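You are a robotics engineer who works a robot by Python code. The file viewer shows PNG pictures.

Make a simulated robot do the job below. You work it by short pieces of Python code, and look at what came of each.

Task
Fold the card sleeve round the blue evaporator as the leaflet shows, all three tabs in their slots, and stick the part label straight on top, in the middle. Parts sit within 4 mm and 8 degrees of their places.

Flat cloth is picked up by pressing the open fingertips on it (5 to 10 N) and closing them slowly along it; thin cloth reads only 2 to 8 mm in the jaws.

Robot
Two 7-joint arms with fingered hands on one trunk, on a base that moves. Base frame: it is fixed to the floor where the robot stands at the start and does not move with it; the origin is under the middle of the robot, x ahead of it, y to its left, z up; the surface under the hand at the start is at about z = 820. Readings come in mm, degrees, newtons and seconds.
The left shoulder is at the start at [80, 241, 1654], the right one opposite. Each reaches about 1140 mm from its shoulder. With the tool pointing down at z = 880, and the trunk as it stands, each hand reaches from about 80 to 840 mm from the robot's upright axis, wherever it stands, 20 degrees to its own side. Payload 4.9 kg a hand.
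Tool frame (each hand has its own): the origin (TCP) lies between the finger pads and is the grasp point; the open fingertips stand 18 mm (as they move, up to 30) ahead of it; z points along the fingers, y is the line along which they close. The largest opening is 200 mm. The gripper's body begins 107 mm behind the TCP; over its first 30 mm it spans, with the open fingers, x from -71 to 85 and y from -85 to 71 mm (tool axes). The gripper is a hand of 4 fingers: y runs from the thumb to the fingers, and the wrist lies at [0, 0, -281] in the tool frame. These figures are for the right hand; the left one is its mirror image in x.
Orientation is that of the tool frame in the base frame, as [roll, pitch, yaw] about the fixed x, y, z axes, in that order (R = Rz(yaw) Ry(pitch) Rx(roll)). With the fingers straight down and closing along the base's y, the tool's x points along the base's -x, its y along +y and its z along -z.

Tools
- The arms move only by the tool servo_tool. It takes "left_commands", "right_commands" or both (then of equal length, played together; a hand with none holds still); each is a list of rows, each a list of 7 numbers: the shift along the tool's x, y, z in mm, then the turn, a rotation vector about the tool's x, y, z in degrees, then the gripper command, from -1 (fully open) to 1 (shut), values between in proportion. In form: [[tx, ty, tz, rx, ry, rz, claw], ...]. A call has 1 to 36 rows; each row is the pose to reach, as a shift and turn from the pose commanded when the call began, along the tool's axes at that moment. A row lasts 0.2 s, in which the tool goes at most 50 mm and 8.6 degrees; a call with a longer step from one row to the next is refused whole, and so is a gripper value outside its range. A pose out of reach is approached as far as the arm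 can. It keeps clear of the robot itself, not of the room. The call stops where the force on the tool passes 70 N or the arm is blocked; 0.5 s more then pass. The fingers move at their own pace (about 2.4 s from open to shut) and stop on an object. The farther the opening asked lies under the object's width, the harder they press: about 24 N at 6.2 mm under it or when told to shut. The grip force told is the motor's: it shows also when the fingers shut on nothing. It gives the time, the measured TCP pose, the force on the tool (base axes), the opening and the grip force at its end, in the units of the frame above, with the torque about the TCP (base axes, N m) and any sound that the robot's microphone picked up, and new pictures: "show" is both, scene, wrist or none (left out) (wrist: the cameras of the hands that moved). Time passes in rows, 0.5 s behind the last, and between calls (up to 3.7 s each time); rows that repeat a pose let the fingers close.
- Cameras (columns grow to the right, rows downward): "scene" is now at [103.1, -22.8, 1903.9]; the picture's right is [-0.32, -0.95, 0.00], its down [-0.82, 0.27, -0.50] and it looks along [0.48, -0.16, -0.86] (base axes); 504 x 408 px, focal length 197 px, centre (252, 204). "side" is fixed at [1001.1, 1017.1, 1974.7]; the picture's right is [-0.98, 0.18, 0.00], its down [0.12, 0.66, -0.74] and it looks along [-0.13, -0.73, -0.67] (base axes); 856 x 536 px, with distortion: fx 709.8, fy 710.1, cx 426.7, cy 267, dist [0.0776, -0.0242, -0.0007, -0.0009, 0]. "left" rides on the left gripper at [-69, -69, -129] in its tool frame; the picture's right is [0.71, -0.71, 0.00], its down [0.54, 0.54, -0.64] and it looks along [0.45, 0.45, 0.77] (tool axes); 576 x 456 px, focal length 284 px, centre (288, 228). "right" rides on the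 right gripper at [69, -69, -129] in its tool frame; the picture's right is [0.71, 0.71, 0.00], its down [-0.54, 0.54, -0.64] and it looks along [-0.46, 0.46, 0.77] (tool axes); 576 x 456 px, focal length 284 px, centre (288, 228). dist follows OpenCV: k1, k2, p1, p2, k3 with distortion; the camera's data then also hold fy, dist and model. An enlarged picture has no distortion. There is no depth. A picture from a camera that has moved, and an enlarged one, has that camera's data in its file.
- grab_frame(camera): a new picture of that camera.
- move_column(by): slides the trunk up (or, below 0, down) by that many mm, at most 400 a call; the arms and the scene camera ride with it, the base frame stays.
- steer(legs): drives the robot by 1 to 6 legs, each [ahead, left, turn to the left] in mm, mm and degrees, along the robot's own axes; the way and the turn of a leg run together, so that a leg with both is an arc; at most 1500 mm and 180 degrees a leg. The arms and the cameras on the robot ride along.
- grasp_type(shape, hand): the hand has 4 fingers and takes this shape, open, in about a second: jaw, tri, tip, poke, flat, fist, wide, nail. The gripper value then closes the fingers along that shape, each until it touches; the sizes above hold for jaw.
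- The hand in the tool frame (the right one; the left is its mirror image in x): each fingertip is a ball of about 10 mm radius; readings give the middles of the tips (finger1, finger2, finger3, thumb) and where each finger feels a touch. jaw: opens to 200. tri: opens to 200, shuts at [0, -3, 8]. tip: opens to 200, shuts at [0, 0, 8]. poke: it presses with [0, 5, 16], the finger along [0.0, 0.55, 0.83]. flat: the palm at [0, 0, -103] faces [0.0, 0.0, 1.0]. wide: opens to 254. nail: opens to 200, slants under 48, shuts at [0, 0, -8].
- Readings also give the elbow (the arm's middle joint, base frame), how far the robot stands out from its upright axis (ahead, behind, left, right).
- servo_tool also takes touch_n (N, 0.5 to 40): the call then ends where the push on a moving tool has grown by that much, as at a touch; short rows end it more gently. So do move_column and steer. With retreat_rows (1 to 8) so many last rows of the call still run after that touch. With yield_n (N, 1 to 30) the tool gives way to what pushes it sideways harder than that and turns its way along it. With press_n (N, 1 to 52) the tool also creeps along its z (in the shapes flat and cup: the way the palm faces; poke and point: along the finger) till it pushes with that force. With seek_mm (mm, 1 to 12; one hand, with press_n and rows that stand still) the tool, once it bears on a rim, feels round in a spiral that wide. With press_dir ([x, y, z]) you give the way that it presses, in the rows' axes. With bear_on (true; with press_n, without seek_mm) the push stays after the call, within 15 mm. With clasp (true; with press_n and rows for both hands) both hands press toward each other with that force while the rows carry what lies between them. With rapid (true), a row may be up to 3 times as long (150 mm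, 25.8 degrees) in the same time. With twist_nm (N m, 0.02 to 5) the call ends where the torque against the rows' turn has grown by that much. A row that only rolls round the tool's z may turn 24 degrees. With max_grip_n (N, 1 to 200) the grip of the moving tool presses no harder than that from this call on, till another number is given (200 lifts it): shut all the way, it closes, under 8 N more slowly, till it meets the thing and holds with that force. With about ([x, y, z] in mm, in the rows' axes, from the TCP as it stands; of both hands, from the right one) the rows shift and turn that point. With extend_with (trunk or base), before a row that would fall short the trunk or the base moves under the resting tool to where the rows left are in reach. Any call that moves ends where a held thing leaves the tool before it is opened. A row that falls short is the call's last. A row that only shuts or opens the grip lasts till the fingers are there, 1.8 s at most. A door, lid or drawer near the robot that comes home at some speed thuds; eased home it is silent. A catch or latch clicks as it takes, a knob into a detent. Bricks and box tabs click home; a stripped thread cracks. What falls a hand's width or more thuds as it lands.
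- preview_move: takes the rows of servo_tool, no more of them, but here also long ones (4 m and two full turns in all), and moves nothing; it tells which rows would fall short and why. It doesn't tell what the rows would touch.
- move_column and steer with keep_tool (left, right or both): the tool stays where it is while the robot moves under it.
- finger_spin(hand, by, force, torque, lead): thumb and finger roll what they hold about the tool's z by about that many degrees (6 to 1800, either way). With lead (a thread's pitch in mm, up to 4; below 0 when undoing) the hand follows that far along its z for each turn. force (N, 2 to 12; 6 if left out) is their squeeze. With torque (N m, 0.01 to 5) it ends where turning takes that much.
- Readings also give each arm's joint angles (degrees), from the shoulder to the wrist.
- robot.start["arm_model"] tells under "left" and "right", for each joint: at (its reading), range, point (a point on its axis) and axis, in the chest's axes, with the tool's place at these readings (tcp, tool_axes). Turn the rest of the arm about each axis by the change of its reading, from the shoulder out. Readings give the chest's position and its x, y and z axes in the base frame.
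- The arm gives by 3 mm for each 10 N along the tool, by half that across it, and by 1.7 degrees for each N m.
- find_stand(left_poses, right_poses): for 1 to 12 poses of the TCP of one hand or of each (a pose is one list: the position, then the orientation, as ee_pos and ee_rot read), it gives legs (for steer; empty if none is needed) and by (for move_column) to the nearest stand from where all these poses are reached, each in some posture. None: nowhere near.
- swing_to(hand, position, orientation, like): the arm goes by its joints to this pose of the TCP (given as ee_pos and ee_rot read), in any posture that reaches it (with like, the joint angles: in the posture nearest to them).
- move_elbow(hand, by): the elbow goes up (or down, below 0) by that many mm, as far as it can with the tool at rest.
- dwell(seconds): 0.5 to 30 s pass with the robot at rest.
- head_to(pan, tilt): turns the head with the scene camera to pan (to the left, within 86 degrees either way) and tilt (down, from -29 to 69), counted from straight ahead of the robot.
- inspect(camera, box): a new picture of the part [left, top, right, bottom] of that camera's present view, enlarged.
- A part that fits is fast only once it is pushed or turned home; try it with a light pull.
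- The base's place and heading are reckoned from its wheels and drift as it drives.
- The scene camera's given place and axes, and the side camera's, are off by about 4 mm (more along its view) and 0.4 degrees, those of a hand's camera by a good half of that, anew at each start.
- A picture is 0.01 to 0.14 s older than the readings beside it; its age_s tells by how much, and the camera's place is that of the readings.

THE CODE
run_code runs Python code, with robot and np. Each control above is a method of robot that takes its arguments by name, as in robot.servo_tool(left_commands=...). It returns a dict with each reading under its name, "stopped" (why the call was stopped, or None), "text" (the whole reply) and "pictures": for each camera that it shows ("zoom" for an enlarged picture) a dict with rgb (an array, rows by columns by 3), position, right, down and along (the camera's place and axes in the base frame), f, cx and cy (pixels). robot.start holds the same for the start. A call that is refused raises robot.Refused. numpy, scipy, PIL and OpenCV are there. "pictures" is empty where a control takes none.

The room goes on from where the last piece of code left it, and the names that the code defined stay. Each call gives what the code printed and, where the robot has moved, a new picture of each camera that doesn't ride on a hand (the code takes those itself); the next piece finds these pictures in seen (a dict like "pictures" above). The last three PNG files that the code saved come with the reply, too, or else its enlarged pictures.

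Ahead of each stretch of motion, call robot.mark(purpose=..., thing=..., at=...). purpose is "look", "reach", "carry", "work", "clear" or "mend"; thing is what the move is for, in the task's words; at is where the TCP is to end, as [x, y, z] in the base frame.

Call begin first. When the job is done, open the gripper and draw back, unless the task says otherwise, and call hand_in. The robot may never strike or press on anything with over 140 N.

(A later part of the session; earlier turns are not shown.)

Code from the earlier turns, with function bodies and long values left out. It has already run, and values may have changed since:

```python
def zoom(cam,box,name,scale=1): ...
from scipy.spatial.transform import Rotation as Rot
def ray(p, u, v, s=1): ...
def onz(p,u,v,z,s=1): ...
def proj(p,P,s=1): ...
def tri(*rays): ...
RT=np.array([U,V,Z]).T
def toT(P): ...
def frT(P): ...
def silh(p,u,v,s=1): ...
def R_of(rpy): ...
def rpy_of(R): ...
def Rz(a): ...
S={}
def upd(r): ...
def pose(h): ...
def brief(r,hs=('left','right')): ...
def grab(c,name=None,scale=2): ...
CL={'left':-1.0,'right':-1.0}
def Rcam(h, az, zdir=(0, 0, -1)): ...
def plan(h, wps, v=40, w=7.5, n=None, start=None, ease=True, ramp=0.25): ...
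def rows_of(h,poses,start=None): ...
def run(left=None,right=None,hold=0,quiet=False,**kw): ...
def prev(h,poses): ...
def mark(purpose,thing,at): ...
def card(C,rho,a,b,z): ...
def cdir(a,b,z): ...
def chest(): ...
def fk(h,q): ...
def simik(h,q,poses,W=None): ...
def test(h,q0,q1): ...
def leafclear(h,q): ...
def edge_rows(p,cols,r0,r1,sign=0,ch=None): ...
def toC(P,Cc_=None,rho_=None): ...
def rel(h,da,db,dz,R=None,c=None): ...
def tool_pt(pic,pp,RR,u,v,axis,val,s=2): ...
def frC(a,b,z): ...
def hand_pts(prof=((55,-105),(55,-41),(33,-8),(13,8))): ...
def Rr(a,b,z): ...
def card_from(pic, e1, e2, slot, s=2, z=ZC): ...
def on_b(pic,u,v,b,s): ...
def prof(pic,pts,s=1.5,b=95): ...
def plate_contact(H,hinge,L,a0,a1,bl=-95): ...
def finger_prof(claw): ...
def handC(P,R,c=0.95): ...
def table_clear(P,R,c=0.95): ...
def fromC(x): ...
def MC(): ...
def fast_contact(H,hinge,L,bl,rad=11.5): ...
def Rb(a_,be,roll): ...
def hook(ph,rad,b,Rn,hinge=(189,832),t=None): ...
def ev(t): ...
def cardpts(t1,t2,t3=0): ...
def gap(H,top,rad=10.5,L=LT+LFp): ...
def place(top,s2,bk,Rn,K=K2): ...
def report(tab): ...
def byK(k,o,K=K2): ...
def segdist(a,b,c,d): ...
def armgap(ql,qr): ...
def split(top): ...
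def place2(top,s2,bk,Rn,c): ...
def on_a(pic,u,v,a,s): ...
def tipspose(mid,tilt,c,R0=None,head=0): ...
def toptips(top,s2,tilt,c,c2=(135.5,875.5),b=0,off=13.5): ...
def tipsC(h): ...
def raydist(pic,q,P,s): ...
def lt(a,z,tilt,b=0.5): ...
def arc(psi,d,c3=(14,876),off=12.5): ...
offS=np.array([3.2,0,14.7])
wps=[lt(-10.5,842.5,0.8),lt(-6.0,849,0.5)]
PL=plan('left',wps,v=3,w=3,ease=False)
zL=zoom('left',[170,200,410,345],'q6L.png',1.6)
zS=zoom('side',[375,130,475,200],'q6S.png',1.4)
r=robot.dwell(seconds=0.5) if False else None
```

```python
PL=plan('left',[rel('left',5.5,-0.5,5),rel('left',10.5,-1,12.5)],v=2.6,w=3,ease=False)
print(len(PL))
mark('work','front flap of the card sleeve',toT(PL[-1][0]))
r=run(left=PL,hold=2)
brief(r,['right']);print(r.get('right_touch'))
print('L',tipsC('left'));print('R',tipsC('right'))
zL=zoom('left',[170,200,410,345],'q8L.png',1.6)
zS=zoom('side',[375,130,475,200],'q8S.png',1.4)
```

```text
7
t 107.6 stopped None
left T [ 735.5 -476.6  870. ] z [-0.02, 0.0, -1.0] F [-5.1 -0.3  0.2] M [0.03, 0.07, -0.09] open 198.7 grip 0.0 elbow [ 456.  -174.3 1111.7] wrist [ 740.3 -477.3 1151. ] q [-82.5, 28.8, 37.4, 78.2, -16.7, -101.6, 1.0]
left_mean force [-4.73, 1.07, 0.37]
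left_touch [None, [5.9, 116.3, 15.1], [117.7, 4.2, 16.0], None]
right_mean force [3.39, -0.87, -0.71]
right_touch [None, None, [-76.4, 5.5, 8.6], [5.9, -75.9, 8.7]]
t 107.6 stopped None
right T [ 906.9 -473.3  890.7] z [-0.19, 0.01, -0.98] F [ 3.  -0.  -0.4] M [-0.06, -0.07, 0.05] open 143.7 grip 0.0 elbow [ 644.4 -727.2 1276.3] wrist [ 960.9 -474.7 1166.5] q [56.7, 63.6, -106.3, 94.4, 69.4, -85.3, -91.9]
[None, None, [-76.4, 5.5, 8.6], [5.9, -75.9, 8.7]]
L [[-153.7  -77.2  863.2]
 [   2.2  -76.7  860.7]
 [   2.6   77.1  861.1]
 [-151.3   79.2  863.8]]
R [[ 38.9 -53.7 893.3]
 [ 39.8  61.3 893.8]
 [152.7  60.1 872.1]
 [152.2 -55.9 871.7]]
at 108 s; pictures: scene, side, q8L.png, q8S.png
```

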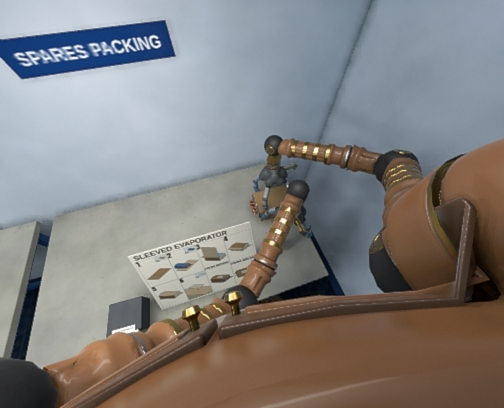

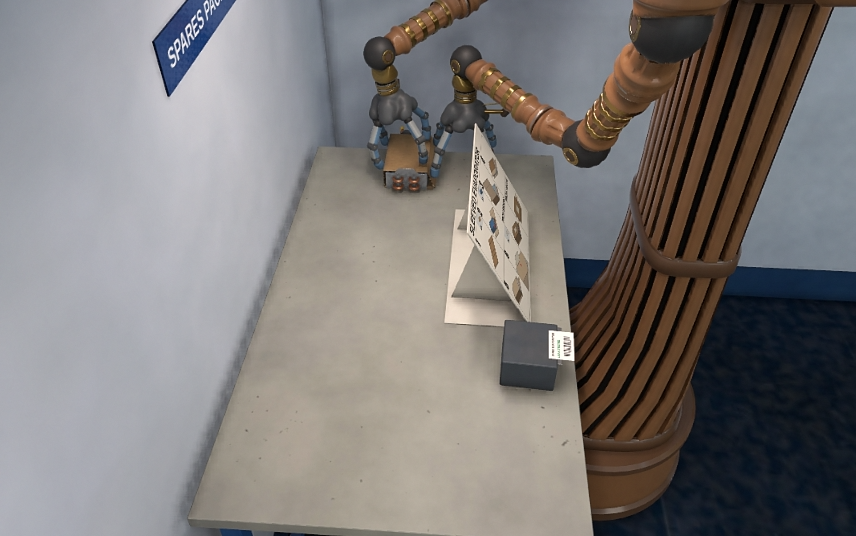

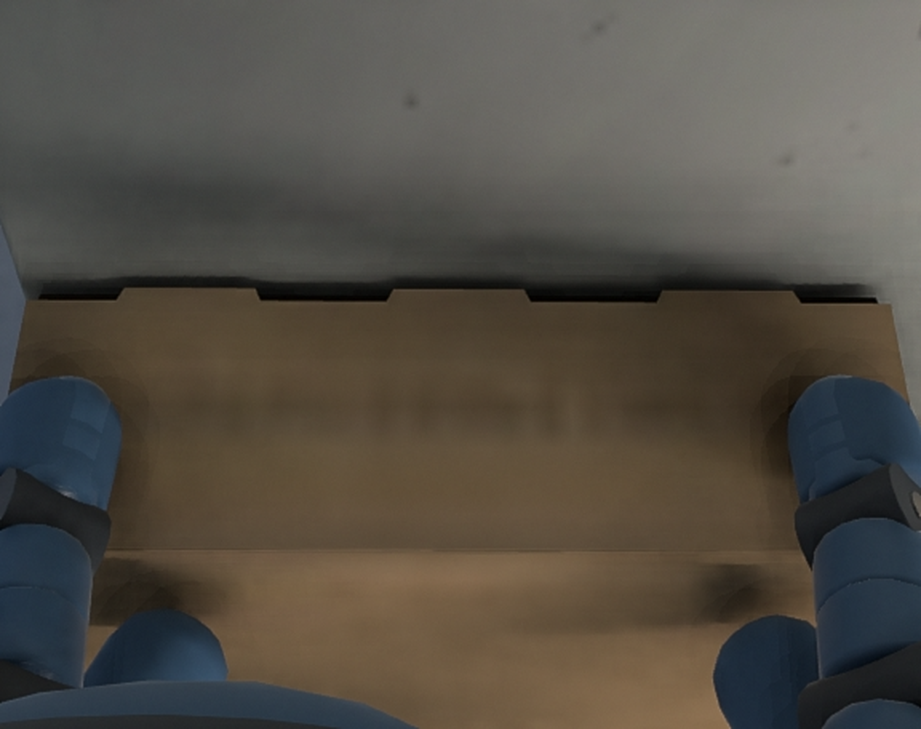

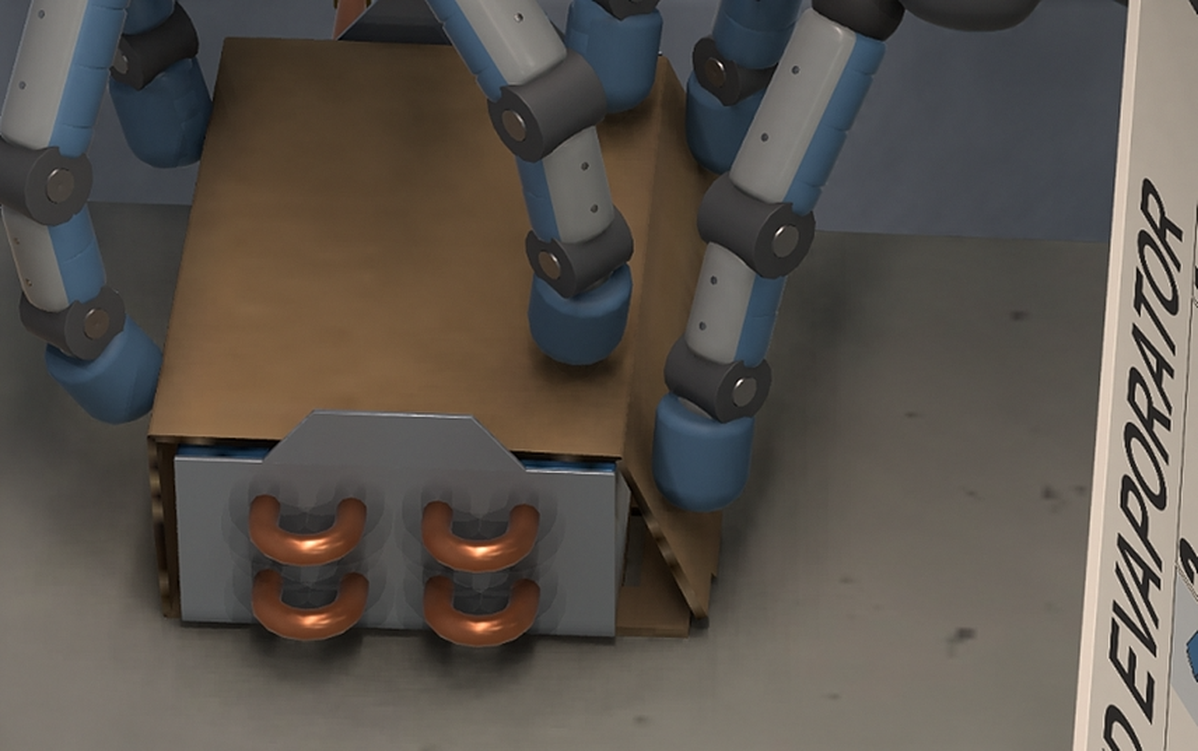

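```python
for nm,q in dict(c2top=(149,435),c1=(162,614),c3top=(620,457),flapend_out=(708,615),flapend_in=(696,620),strip_top=(689,624),strip_bot=(688,636)).items():
    print(nm,on_b(zS,*q,95,1.4)+offS)
for nm,q in dict(ebt=(175,456),eft=(615,473),ebb=(182,621),efb=(615,636)).items():
    print(nm,on_b(zS,*q,102,1.4)+offS)
for z in (822,824,826):
    print(z,[toC(onz(zL,*q,z,1.6)) for q in [(123,288),(257,288),(393,289),(525,289),(662,290),(794,291),(26,300),(890,304)]])
for z in (820,823):
    print('strip',z,[toC(onz(zL,*q,z,1.6)) for q in [(40,295),(300,295),(600,296),(876,298)]])
z2=zoom('side',[418,165,450,197],'q9S.png',1.2)
z4=zoom('scene',[135,255,260,315],'q9C.png',2.5)
import glob,os
print(sorted(glob.glob('*.png'),key=os.path.getmtime)[:40])
```

```text
c2top [144.6  95.  876.5]
c1 [143.5  95.  820.6]
c3top [ 24.1  95.  875.1]
flapend_out [  1.2  95.  826.9]
flapend_in [  4.3  95.  825.1]
strip_top [  6.1  95.  823.8]
strip_bot [  6.4  95.  820. ]
ebt [137.3 102.  875.2]
eft [ 24.9 102.  874.9]
ebb [137.4 102.  823.7]
efb [ 24.9 102.  824.1]
822 [array([  0.9, -75.3, 822. ]), array([  1.1, -45. , 822. ]), array([  1.5, -14.1, 822. ]), array([  1.6,  15.8, 822. ]), array([  2.1,  47. , 822. ]), array([  2.6,  77.1, 822. ]), array([  4.6, -98.3, 822. ]), array([  6.8, 100. , 822. ])]
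824 [array([ -1. , -74.5, 824. ]), array([ -0.9, -44.5, 824. ]), array([ -0.4, -14. , 824. ]), array([ -0.3,  15.7, 824. ]), array([  0.2,  46.5, 824. ]), array([  0.6,  76.2, 824. ]), array([  2.6, -97.2, 824. ]), array([  4.8,  98.8, 824. ])]
826 [array([ -2.9, -73.6, 826. ]), array([ -2.8, -43.9, 826. ]), array([ -2.4, -13.8, 826. ]), array([ -2.2,  15.5, 826. ]), array([ -1.8,  45.9, 826. ]), array([ -1.3,  75.3, 826. ]), array([  0.7, -96.1, 826. ]), array([  2.8,  97.7, 826. ])]
strip 820 [array([  5. , -95.7, 820. ]), array([  5.3, -35.8, 820. ]), array([  5.9,  33.4, 820. ]), array([  6.8,  97.4, 820. ])]
strip 823 [array([  2.1, -94.1, 823. ]), array([  2.3, -35.2, 823. ]), array([  3. ,  32.9, 823. ]), array([  3.9,  95.7, 823. ])]
['b.png', 'a.png', 'c.png', 'q1L.png', 'q1R.png', 'q1S.png', 'q2L.png', 'q2S.png', 'q2C.png', 'q3S.png', 'q4L.png', 'q4S.png', 'q5S.png', 'q5R.png', 'q6L.png', 'q6S.png', 'q7S.png', 'q7L.png', 'q8L.png', 'q8S.png', 'q9S.png', 'q9C.png']
at 108 s; pictures: q9S.png, q9C.png
```

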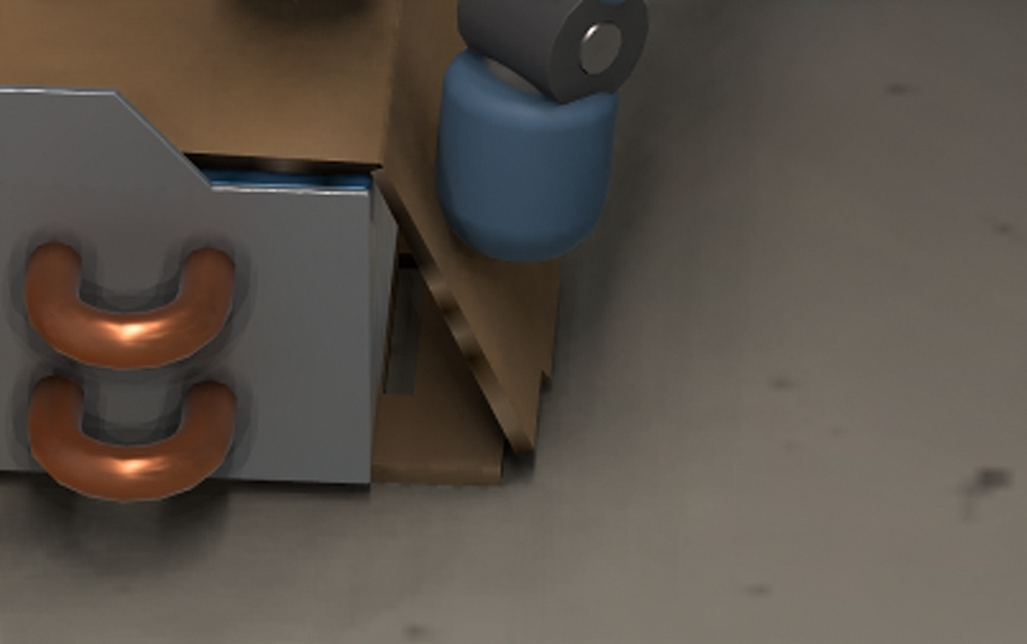

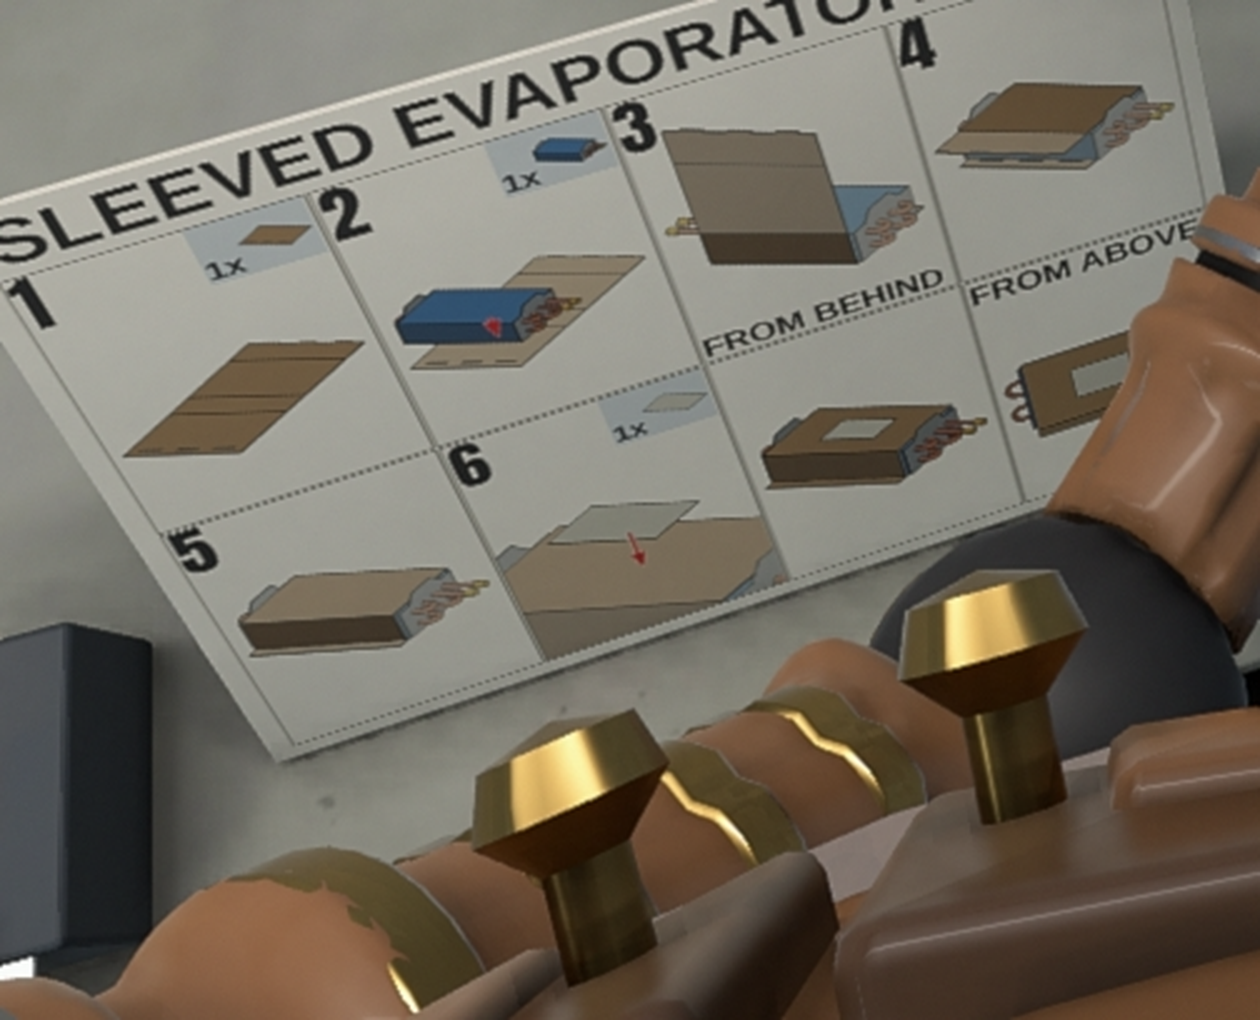

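```python
# right: pivot about the rear tips
pR0,RR0=pose('right')
tp=np.array(S['right_fingertips']);Kr=(tp[2]+tp[3])/2;Kn=(tp[0]+tp[1])/2
rear=toC(pR0+RR0@Kr);print(rear,toC(pR0+RR0@Kn))
bax=frT(cdir(0,1,0))
def rpose(da,dz,dt,db=0):
    Rn=Rot.from_rotvec(np.radians(dt)*bax).as_matrix()@RR0
    return (toT(fromC(rear+[da,db,dz])-Rn@Kr),Rn,CL['right'])
w=rpose(-3,-1,7.5);print(toC(frT(w[0])+w[1]@Kn),toC(frT(w[0])+w[1]@Kr),RT.T@w[1][:,2])
PL=plan('left',[lt(-20,861,0.6),lt(-41,859.5,0.5)],v=8,w=3)
n=len(PL);print(n)
PR=plan('right',[w],n=n)
prev('right',PR);prev('left',PL)
```

```text
[152.4   2.1 871.9] [ 39.4   3.8 893.6]
[ 40.2   3.8 907.2] [149.4   2.1 870.9] [-0.3  0.  -0.9]
8
every row is in reach
right fingertips at the last pose, as now bent (base frame): [[687.0, -728.0, 908.0], [715.0, -616.0, 908.0], [822.0, -644.0, 872.0], [793.0, -756.0, 871.0]]
every row is in reach
left fingertips at the last pose, as now bent (base frame): [[454.0, -693.0, 860.0], [604.0, -730.0, 860.0], [641.0, -580.0, 859.0], [491.0, -542.0, 859.0]]
at 108 s; pictures: scene, side
```

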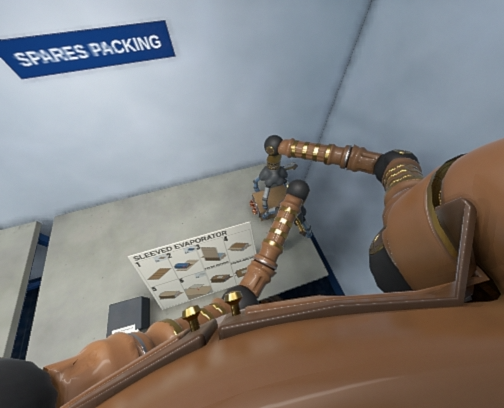

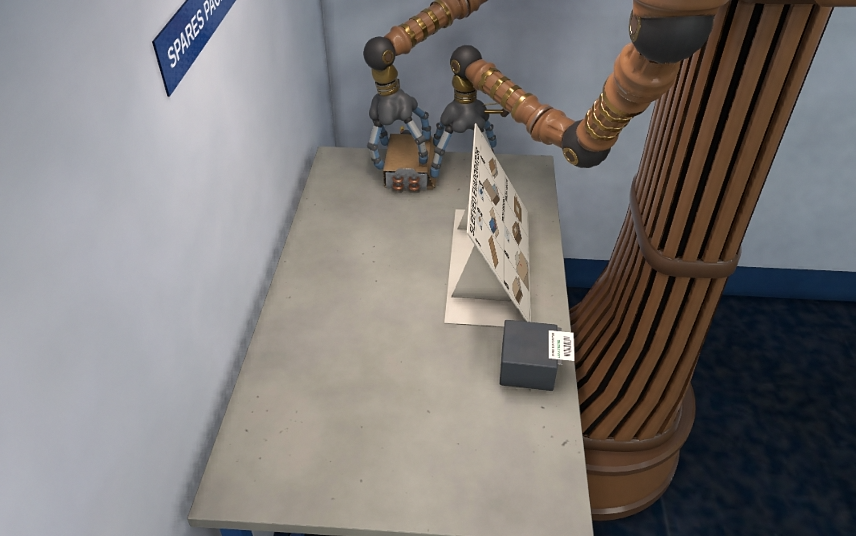

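```python
w=rpose(-1.5,-1.5,7.5)
PR=plan('right',[w],n=n)
mark('mend','front flap of the card sleeve',toT(PL[-1][0]))
r=run(left=PL,right=PR)
print('L',tipsC('left'));print('R',tipsC('right'))
zL=zoom('left',[170,200,410,345],'q10L.png',1.6)
zS=zoom('side',[375,130,475,200],'q10S.png',1.4)
```

```text
t 109.5 stopped None
left T [ 690.6 -477.5  867.9] z [-0.0, -0.0, -1.0] F [-0.5 -0.6  0.1] M [0.03, 0.0, 0.03] open 199.5 grip 0.0 elbow [ 427.9 -154.2 1097. ] wrist [ 691.6 -477.2 1148.9] q [-88.7, 25.7, 38.8, 82.9, -15.9, -102.7, 5.2]
right T [ 906.2 -473.   897.3] z [-0.31, 0.0, -0.95] F [0.7 0.4 0.6] M [-0.04, -0.06, 0.06] open 142.7 grip 0.1 elbow [ 669.3 -704.5 1281.2] wrist [ 994.1 -473.3 1164.2] q [52.6, 64.0, -104.1, 88.0, 75.6, -90.2, -95.0]
right_touch [None, None, None, [6.4, -76.5, 10.6]]
L [[-197.5  -78.8  860.3]
 [ -41.   -76.9  859.9]
 [ -41.6   78.5  859.8]
 [-197.    77.6  860.4]]
R [[ 39.1 -53.5 907.3]
 [ 39.8  61.5 907.4]
 [149.   59.9 871.5]
 [148.8 -55.5 871.7]]
at 110 s; pictures: scene, side, q10L.png, q10S.png
```

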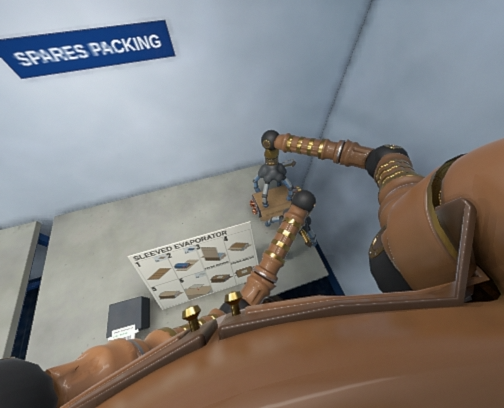

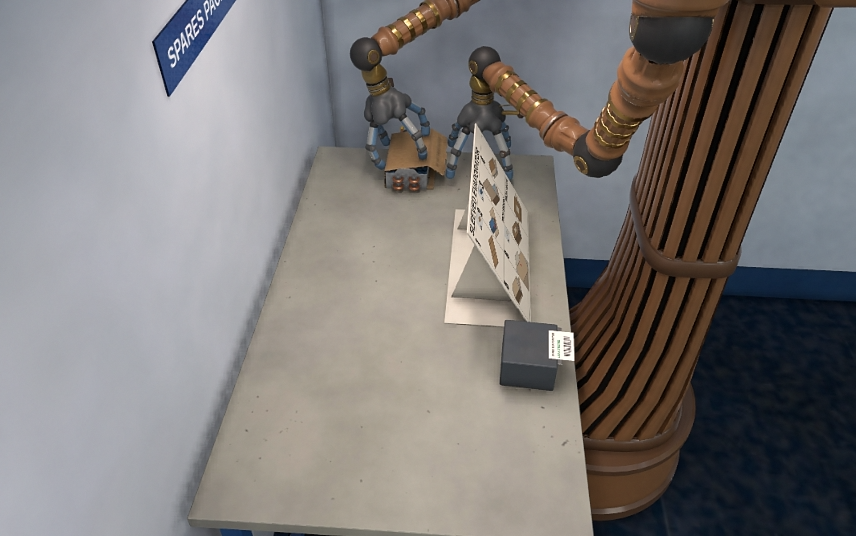

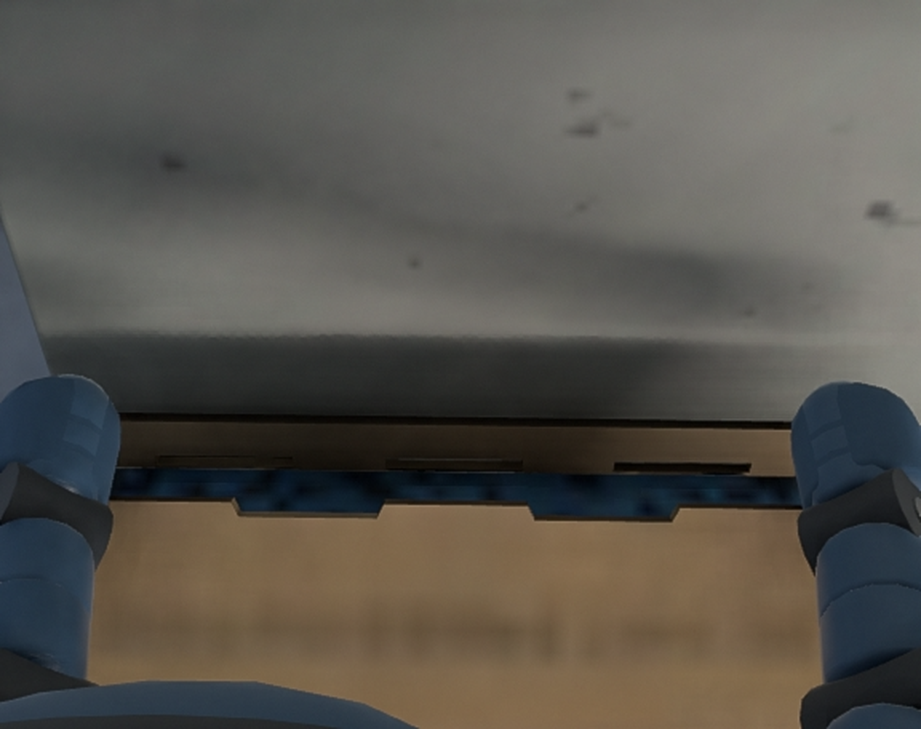

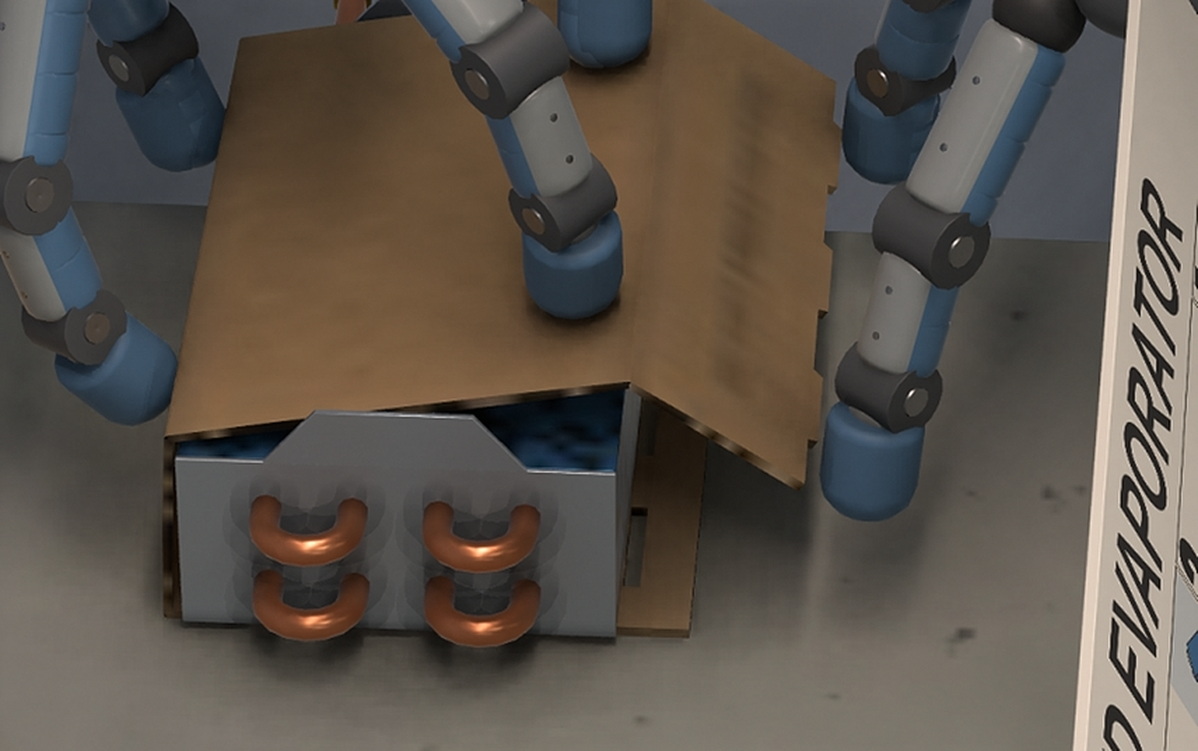

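```python
for nm,q in dict(c2top=(166,436),c1=(164,614),c3top=(630,381),flapend_out=(803,486),flapend_in=(795,492),strip_top=(690,625),strip_bot=(689,636)).items():
    print(nm,on_b(zS,*q,95,1.4)+offS)
print('tab',on_b(zS,817,440,76,1.4)+offS)
for nm,q in dict(ebt=(176,456),eft=(616,473),ebb=(182,621),efb=(616,636)).items():
    print(nm,on_b(zS,*q,102,1.4)+offS)
for z in (860,863,866):
    print(z,[toC(onz(zL,*q,z,1.6)) for q in [(232,502),(383,504),(529,506),(680,508),(239,516),(377,518),(673,522)]])
print('strip top',[toC(onz(zL,*q,823,1.6)) for q in [(125,421),(450,425),(790,431)]])
print('slots',[toC(onz(zL,*q,823,1.6)) for q in [(157,456),(293,457),(387,458),(523,460),(614,463),(751,464),(616,473),(749,474)]])
print('evap front',[toC(onz(zL,*q,823,1.6)) for q in [(125,467),(450,472),(790,477)]])
z2=zoom('left',[300,275,390,305],'q11L.png',1.6)
z3=zoom('left',[195,275,285,305],'q11Lb.png',1.6)
```

```text
c2top [140.3  95.  876.4]
c1 [143.   95.  820.7]
c3top [ 21.5  95.  898.3]
flapend_out [-22.7  95.  868.2]
flapend_in [-20.7  95.  866.3]
strip_top [  5.9  95.  823.5]
strip_bot [  6.1  95.  820. ]
tab [-25.4  76.  869.5]
ebt [137.  102.  875.2]
eft [ 24.6 102.  874.9]
ebb [137.4 102.  823.7]
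efb [ 24.6 102.  824.2]
860 [array([-14. , -47.7, 860. ]), array([-13.7, -15.1, 860. ]), array([-13.3,  16.5, 860. ]), array([-13. ,  49.2, 860. ]), array([ -8.8, -46.9, 860. ]), array([ -8.4, -16.6, 860. ]), array([ -7.7,  48.4, 860. ])]
863 [array([-18.4, -46.7, 863. ]), array([-18. , -14.8, 863. ]), array([-17.7,  16.1, 863. ]), array([-17.4,  48.1, 863. ]), array([-13.3, -45.9, 863. ]), array([-12.9, -16.3, 863. ]), array([-12.2,  47.3, 863. ])]
866 [array([-22.7, -45.7, 866. ]), array([-22.4, -14.5, 866. ]), array([-22.1,  15.7, 866. ]), array([-21.7,  47.1, 866. ]), array([-17.8, -44.9, 866. ]), array([-17.4, -15.9, 866. ]), array([-16.7,  46.3, 866. ])]
strip top [array([  5.3, -83.2, 823. ]), array([  6. ,  -0.8, 823. ]), array([  7.4,  85.9, 823. ])]
slots [array([ 19.7, -77.5, 823. ]), array([ 19.7, -41.9, 823. ]), array([ 19.8, -17.3, 823. ]), array([ 20.3,  18.4, 823. ]), array([ 21.3,  42.4, 823. ]), array([ 21.3,  78.4, 823. ]), array([ 25.6,  43.3, 823. ]), array([ 25.6,  78.7, 823. ])]
evap front [array([ 24.5, -86.8, 823. ]), array([ 25.7,  -0.7, 823. ]), array([ 26.8,  89.8, 823. ])]
at 110 s; pictures: q11L.png, q11Lb.png
```

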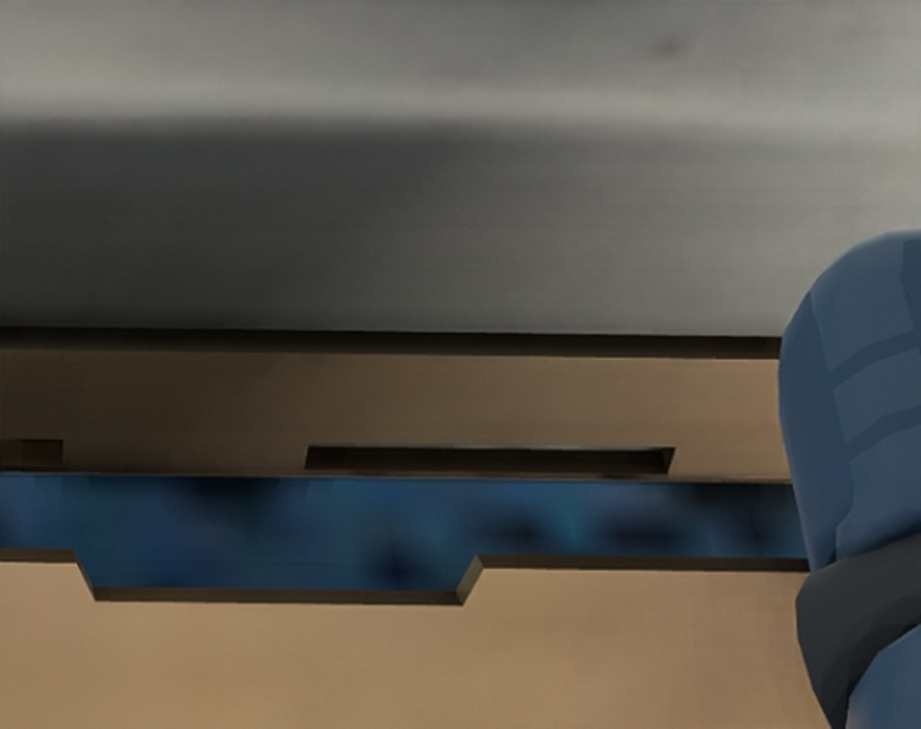

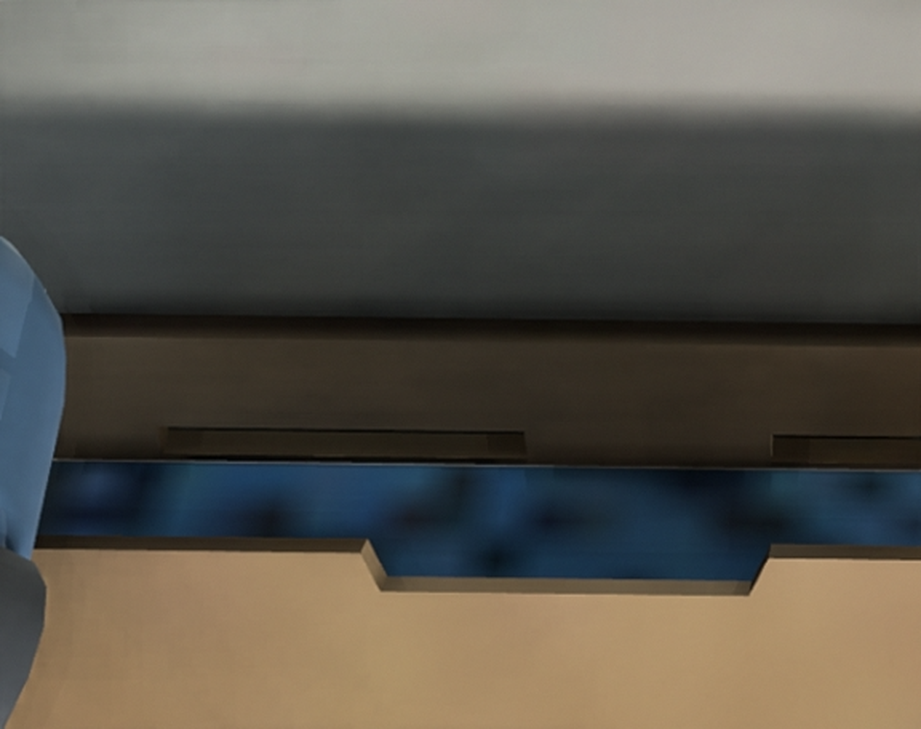

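```python
print('apex',on_b(zS,821,465,78.5,1.4)+offS,on_b(zS,922,460,78.5,1.4)+offS,'bottom',on_b(zS,868,521,78.5,1.4)+offS, tipsC('left')[2])
Cc=frC(66.2+6.0,0.5,823.); Cc=np.array(Cc); rho=-0.2
print(Cc,tipsC('left'),tipsC('right'))
def edge(th,c3=(15.9,896)):
    s,c=np.sin(np.radians(th)),np.cos(np.radians(th));return np.array([c3[0]-56*s-1.5*c,c3[1]-56*c+1.5*s])
wps=[]
for th,k in [(50,5.5),(40,5.5),(30,5),(20,4.5),(10,3.7),(1,3)]:
    e=edge(th);wps.append(lt(e[0]-12.2,e[1]-k,0.3,b=0));print(th,e,e-[12.2,k])
PL=plan('left',wps,v=6.5,w=3)
print(len(PL));prev('left',PL)
```

```text
apex [-26.7  78.5 863.5] [-52.6  78.5 866.2] bottom [-39.1  78.5 846.6] [-41.6  78.5 859.8]
[ 882.1 -475.5  823. ] [[-202.5  -82.6  860.3]
 [ -46.   -78.7  859.9]
 [ -48.5   76.6  859.8]
 [-204.    73.8  860.4]] [[ 33.7 -54.4 907.3]
 [ 33.1  60.6 907.4]
 [142.2  60.4 871.5]
 [143.4 -55.  871.7]]
50 [-28.  861.2] [-40.2 855.7]
40 [-21.2 854.1] [-33.4 848.6]
30 [-13.4 848.3] [-25.6 843.3]
20 [ -4.7 843.9] [-16.9 839.4]
10 [  4.7 841.1] [ -7.5 837.4]
1 [ 13.4 840. ] [  1.2 837. ]
12
every row is in reach
left fingertips at the last pose, as now bent (base frame): [[500.0, -701.0, 837.0], [650.0, -741.0, 837.0], [691.0, -590.0, 836.0], [540.0, -551.0, 837.0]]
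at 110 s; pictures: scene, side
```

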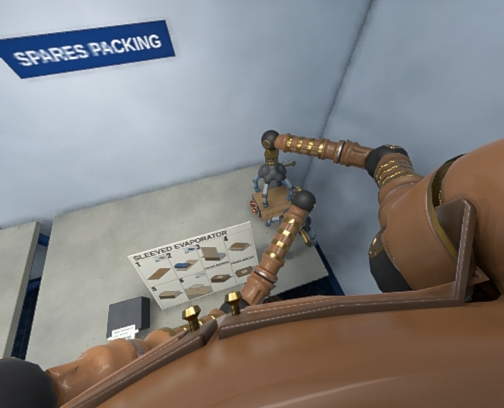

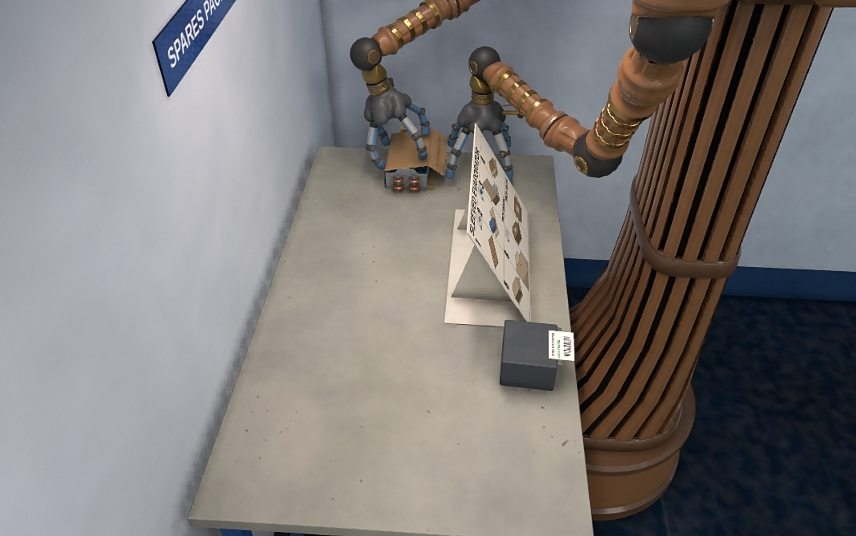

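```python
wps=[]
for th,k in [(50,5.5),(40,5.5),(30,5),(20,4.5),(10,3.7),(1.5,3)]:
    e=edge(th);wps.append(lt(e[0]-14.5,e[1]-k,0.3,b=0))
PL=plan('left',wps,v=6.5,w=3)
mark('work','front flap of the card sleeve',toT(PL[-1][0]))
r=run(left=PL,hold=1)
brief(r,['right']);print(r.get('right_touch'))
print('L',tipsC('left'));print('R',tipsC('right'))
zL=zoom('left',[170,200,410,345],'q12L.png',1.6)
zS=zoom('side',[375,130,475,200],'q12S.png',1.4)
```

```text
t 112.4 stopped None
left T [ 735.7 -474.   843.4] z [-0.0, -0.0, -1.0] F [-2.8  0.6 -2.3] M [-0.03, 0.11, 0.08] open 199.2 grip 0.0 elbow [ 450.8 -163.7 1107.6] wrist [ 737.1 -472.6 1124.4] q [-82.8, 27.8, 38.2, 76.2, -16.6, -98.1, 0.6]
left_touch [None, [8.5, 116.0, 1.0], [113.6, 7.7, -2.3], None]
right_touch [[84.9, -5.7, 18.5], None, [-75.3, 6.3, 10.2], [5.9, -77.6, 9.4]]
t 112.4 stopped None
right T [ 906.8 -473.1  896.6] z [-0.31, 0.0, -0.95] F [ 3.5 -0.5 -0.3] M [-0.06, 0.03, 0.04] open 143.5 grip 0.0 elbow [ 669.3 -704.5 1281.2] wrist [ 994.8 -473.5 1163.5] q [52.5, 64.0, -104.1, 87.9, 75.6, -90.2, -94.9]
[[84.9, -5.7, 18.5], None, [-75.3, 6.3, 10.2], [5.9, -77.6, 9.4]]
L [[-158.9  -77.4  836.2]
 [  -1.4  -77.4  835.1]
 [  -1.9   78.3  835.2]
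 [-157.4   79.   835.7]]
R [[ 34.1 -56.7 907.3]
 [ 33.8  60.5 906.7]
 [142.7  60.9 870.5]
 [144.1 -55.2 871. ]]
at 112 s; pictures: scene, side, q12L.png, q12S.png
```

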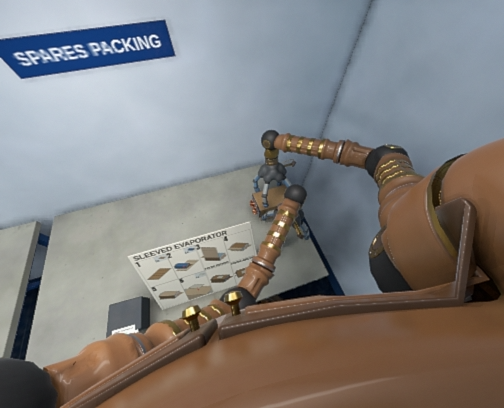

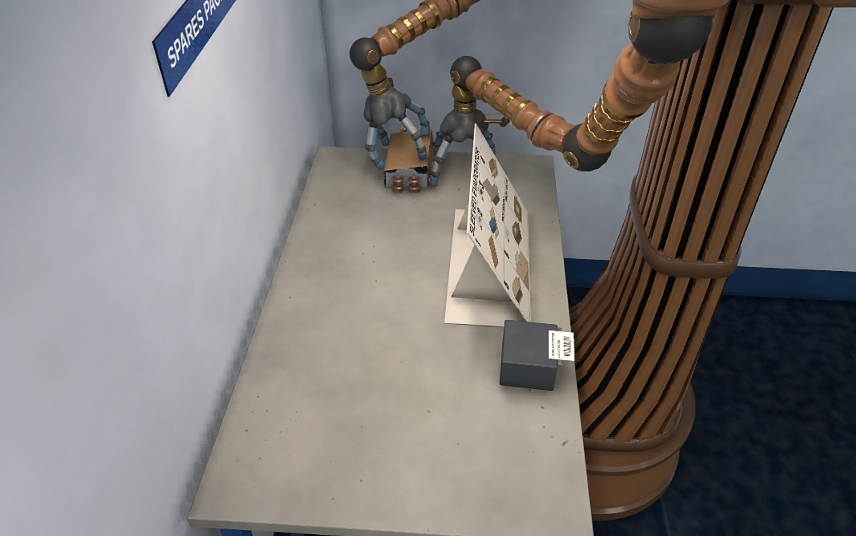

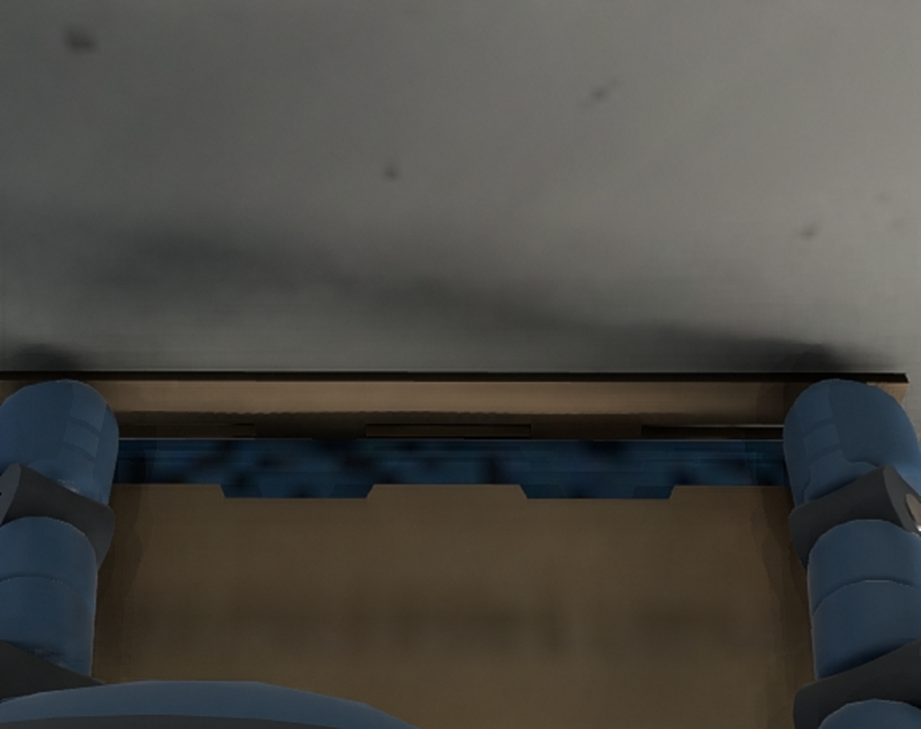

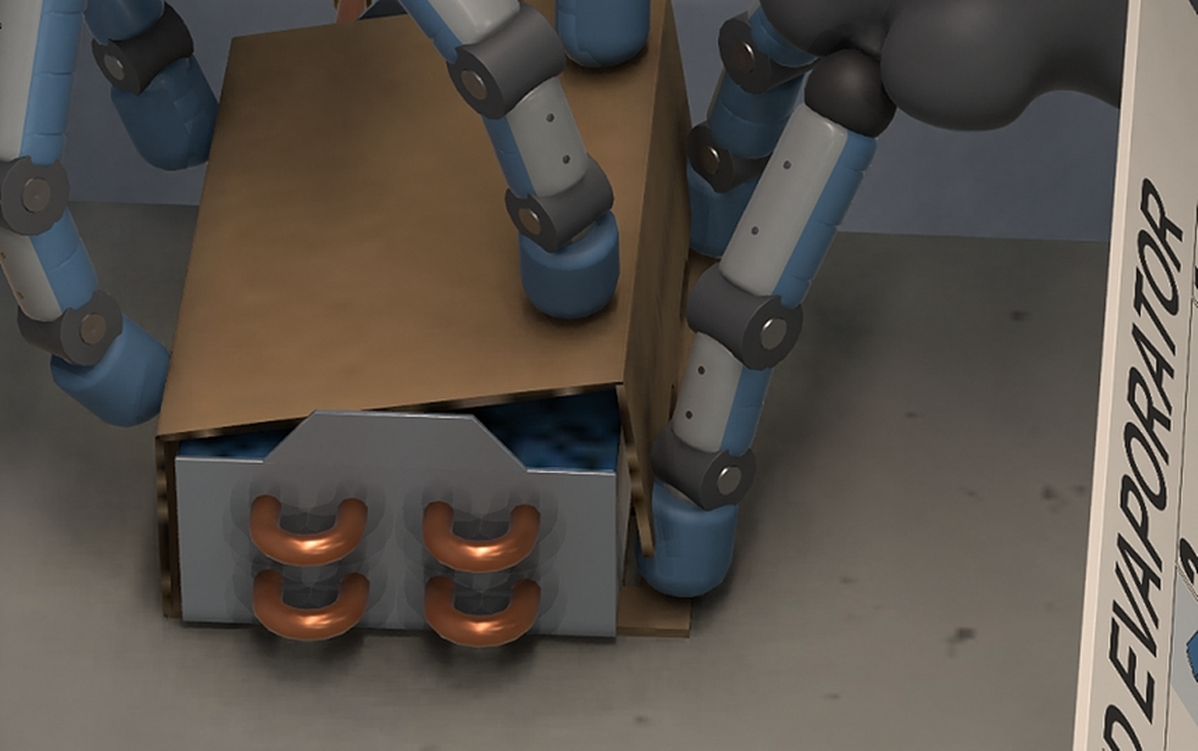

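```python
def sC(p,q,b,s): return on_b(p,*q,b,s)+offS
for nm,q in dict(c2top=(159,436),c1=(163,614),c3top=(621,382),flap_out_top=(625,389),flapend_out=(654,554),flapend_in=(643,556),strip_top=(691,625),strip_bot=(690,636)).items():
    print(nm,sC(zS,q,95,1.4))
for nm,q in dict(ebt=(176,456),eft=(616,473),efb=(616,636)).items():
    print(nm,sC(zS,q,102,1.4))
for z in (838,841,844):
    print(z,[toC(onz(zL,*q,z,1.6)) for q in [(219,485),(373,485),(521,485),(674,486),(226,498),(368,498),(528,499),(669,499)]])
print('strip top',[toC(onz(zL,*q,823,1.6)) for q in [(0,381),(450,381),(907,383)]])
print('slots',[toC(onz(zL,*q,823,1.6)) for q in [(254,424),(366,424),(531,425),(643,426),(531,437)]])
print('evap front',[toC(onz(zL,*q,823,1.6)) for q in [(125,438),(450,439),(780,441)]])
print(toC(zL['position']))
for h in('left',):
    p,R=pose(h);print([toC(p+R@np.array(t)) for t in r['left_touch'] if t is not None])
```

```text
c2top [135.   95.  876.1]
c1 [136.2  95.  820.4]
c3top [ 16.6  95.  898.6]
flap_out_top [ 15.6  95.  896.6]
flapend_out [  8.   95.  846.3]
flapend_in [ 10.9  95.  845.5]
strip_top [ -1.6  95.  824.5]
strip_bot [ -1.4  95.  821. ]
ebt [129.8 102.  875. ]
eft [ 17.3 102.  875.7]
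efb [ 17.3 102.  825. ]
838 [array([ 14.3, -47.6, 838. ]), array([ 14.1, -15.6, 838. ]), array([ 13.9,  15.2, 838. ]), array([ 14. ,  46.9, 838. ]), array([ 18.8, -46.8, 838. ]), array([ 18.6, -16.8, 838. ]), array([ 18.8,  16.8, 838. ]), array([ 18.6,  46.5, 838. ])]
841 [array([ 10. , -46.5, 841. ]), array([  9.8, -15.2, 841. ]), array([  9.6,  14.9, 841. ]), array([  9.8,  45.9, 841. ]), array([ 14.5, -45.7, 841. ]), array([ 14.3, -16.4, 841. ]), array([ 14.4,  16.5, 841. ]), array([ 14.3,  45.5, 841. ])]
844 [array([  5.8, -45.4, 844. ]), array([  5.6, -14.8, 844. ]), array([  5.4,  14.6, 844. ]), array([  5.5,  44.9, 844. ]), array([ 10.1, -44.6, 844. ]), array([ 10., -16., 844.]), array([ 10.1,  16.2, 844. ]), array([  9.9,  44.5, 844. ])]
strip top [array([ -0.8, -94.1, 823. ]), array([ -1.3,   0.4, 823. ]), array([ -1.1,  95.9, 823. ])]
slots [array([ 13.2, -42.4, 823. ]), array([ 13., -18., 823.]), array([ 13.2,  18. , 823. ]), array([ 13.4,  42.4, 823. ]), array([ 17.4,  18.2, 823. ])]
evap front [array([ 18.2, -71.5, 823. ]), array([ 18.2,   0.3, 823. ]), array([ 18.5,  73.2, 823. ])]
[-177.     1.7  973.2]
[array([  7.9, -74.9, 842.3]), array([  5.6,  76. , 844.9])]
at 112 s; pictures: none, as the robot has not moved
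```

```python
def rpiv(zn,da=0,dz=0):
    p0,R0=pose('right');tp=np.array(S['right_fingertips']);Kr=(tp[2]+tp[3])/2;Kn=(tp[0]+tp[1])/2
    re=toC(p0+R0@Kr);ne=toC(p0+R0@Kn);L=np.hypot(*(ne-re)[[0,2]])
    dt=np.degrees(np.arcsin((zn-re[2]-dz)/L)-np.arcsin((ne[2]-re[2])/L))
    Rn=Rot.from_rotvec(np.radians(dt)*frT(cdir(0,1,0))).as_matrix()@R0
    P=fromC(re+[da,0,dz])-Rn@Kr
    print('dt',round(dt,1),'near',toC(P+Rn@Kn))
    return (toT(P),Rn,CL['right'])
w=rpiv(892.3,da=-0.5)
PR=plan('right',[w],n=7)
PL=plan('left',[rel('left',3,-0.3,0.7)],n=7)
mark('work','tabs of the card sleeve',w[0])
r=run(left=PL,right=PR,hold=1)
print('L',tipsC('left'));print('R',tipsC('right'))
zL=zoom('left',[170,200,410,345],'q13L.png',1.6)
zS=zoom('side',[375,130,475,200],'q13S.png',1.4)
```

```text
dt -7.6 near [ 29.6   1.9 892.3]
t 114.5 stopped None
left T [ 738.7 -473.6  843.5] z [-0.03, -0.0, -1.0] F [-3.7 -0.4 -9.6] M [0.36, 0.75, 0.08] open 198.9 grip 0.1 elbow [ 458.9 -171.5 1108.3] wrist [ 746.  -473.2 1124.4] q [-81.9, 28.6, 38.3, 75.0, -16.4, -98.5, 0.0]
right T [ 904.2 -472.9  893.4] z [-0.21, 0.0, -0.98] F [ 3.1 -0.8 10.9] M [0.12, 0.62, -0.08] open 143.4 grip 0.0 elbow [ 645.3 -724.8 1276.3] wrist [ 962.6 -473.3 1168.3] q [56.4, 63.5, -105.8, 94.2, 69.9, -86.5, -91.7]
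left_touch [None, [4.1, 116.7, 7.0], [115.1, 4.0, 8.2], None]
right_touch [[85.7, -5.1, 19.1], [-6.3, 84.1, 18.3], [-74.5, 6.6, 9.4], [5.9, -74.7, 9.9]]
L [[-155.9  -77.1  837.6]
 [  -1.2  -75.8  832.5]
 [  -1.3   78.9  832.3]
 [-154.6   79.3  837.7]]
R [[ 29.8 -56.6 897.7]
 [ 30.5  60.8 897.2]
 [142.5  60.5 873.3]
 [143.1 -54.6 873.9]]
at 114 s; pictures: scene, side, q13L.png, q13S.png
```

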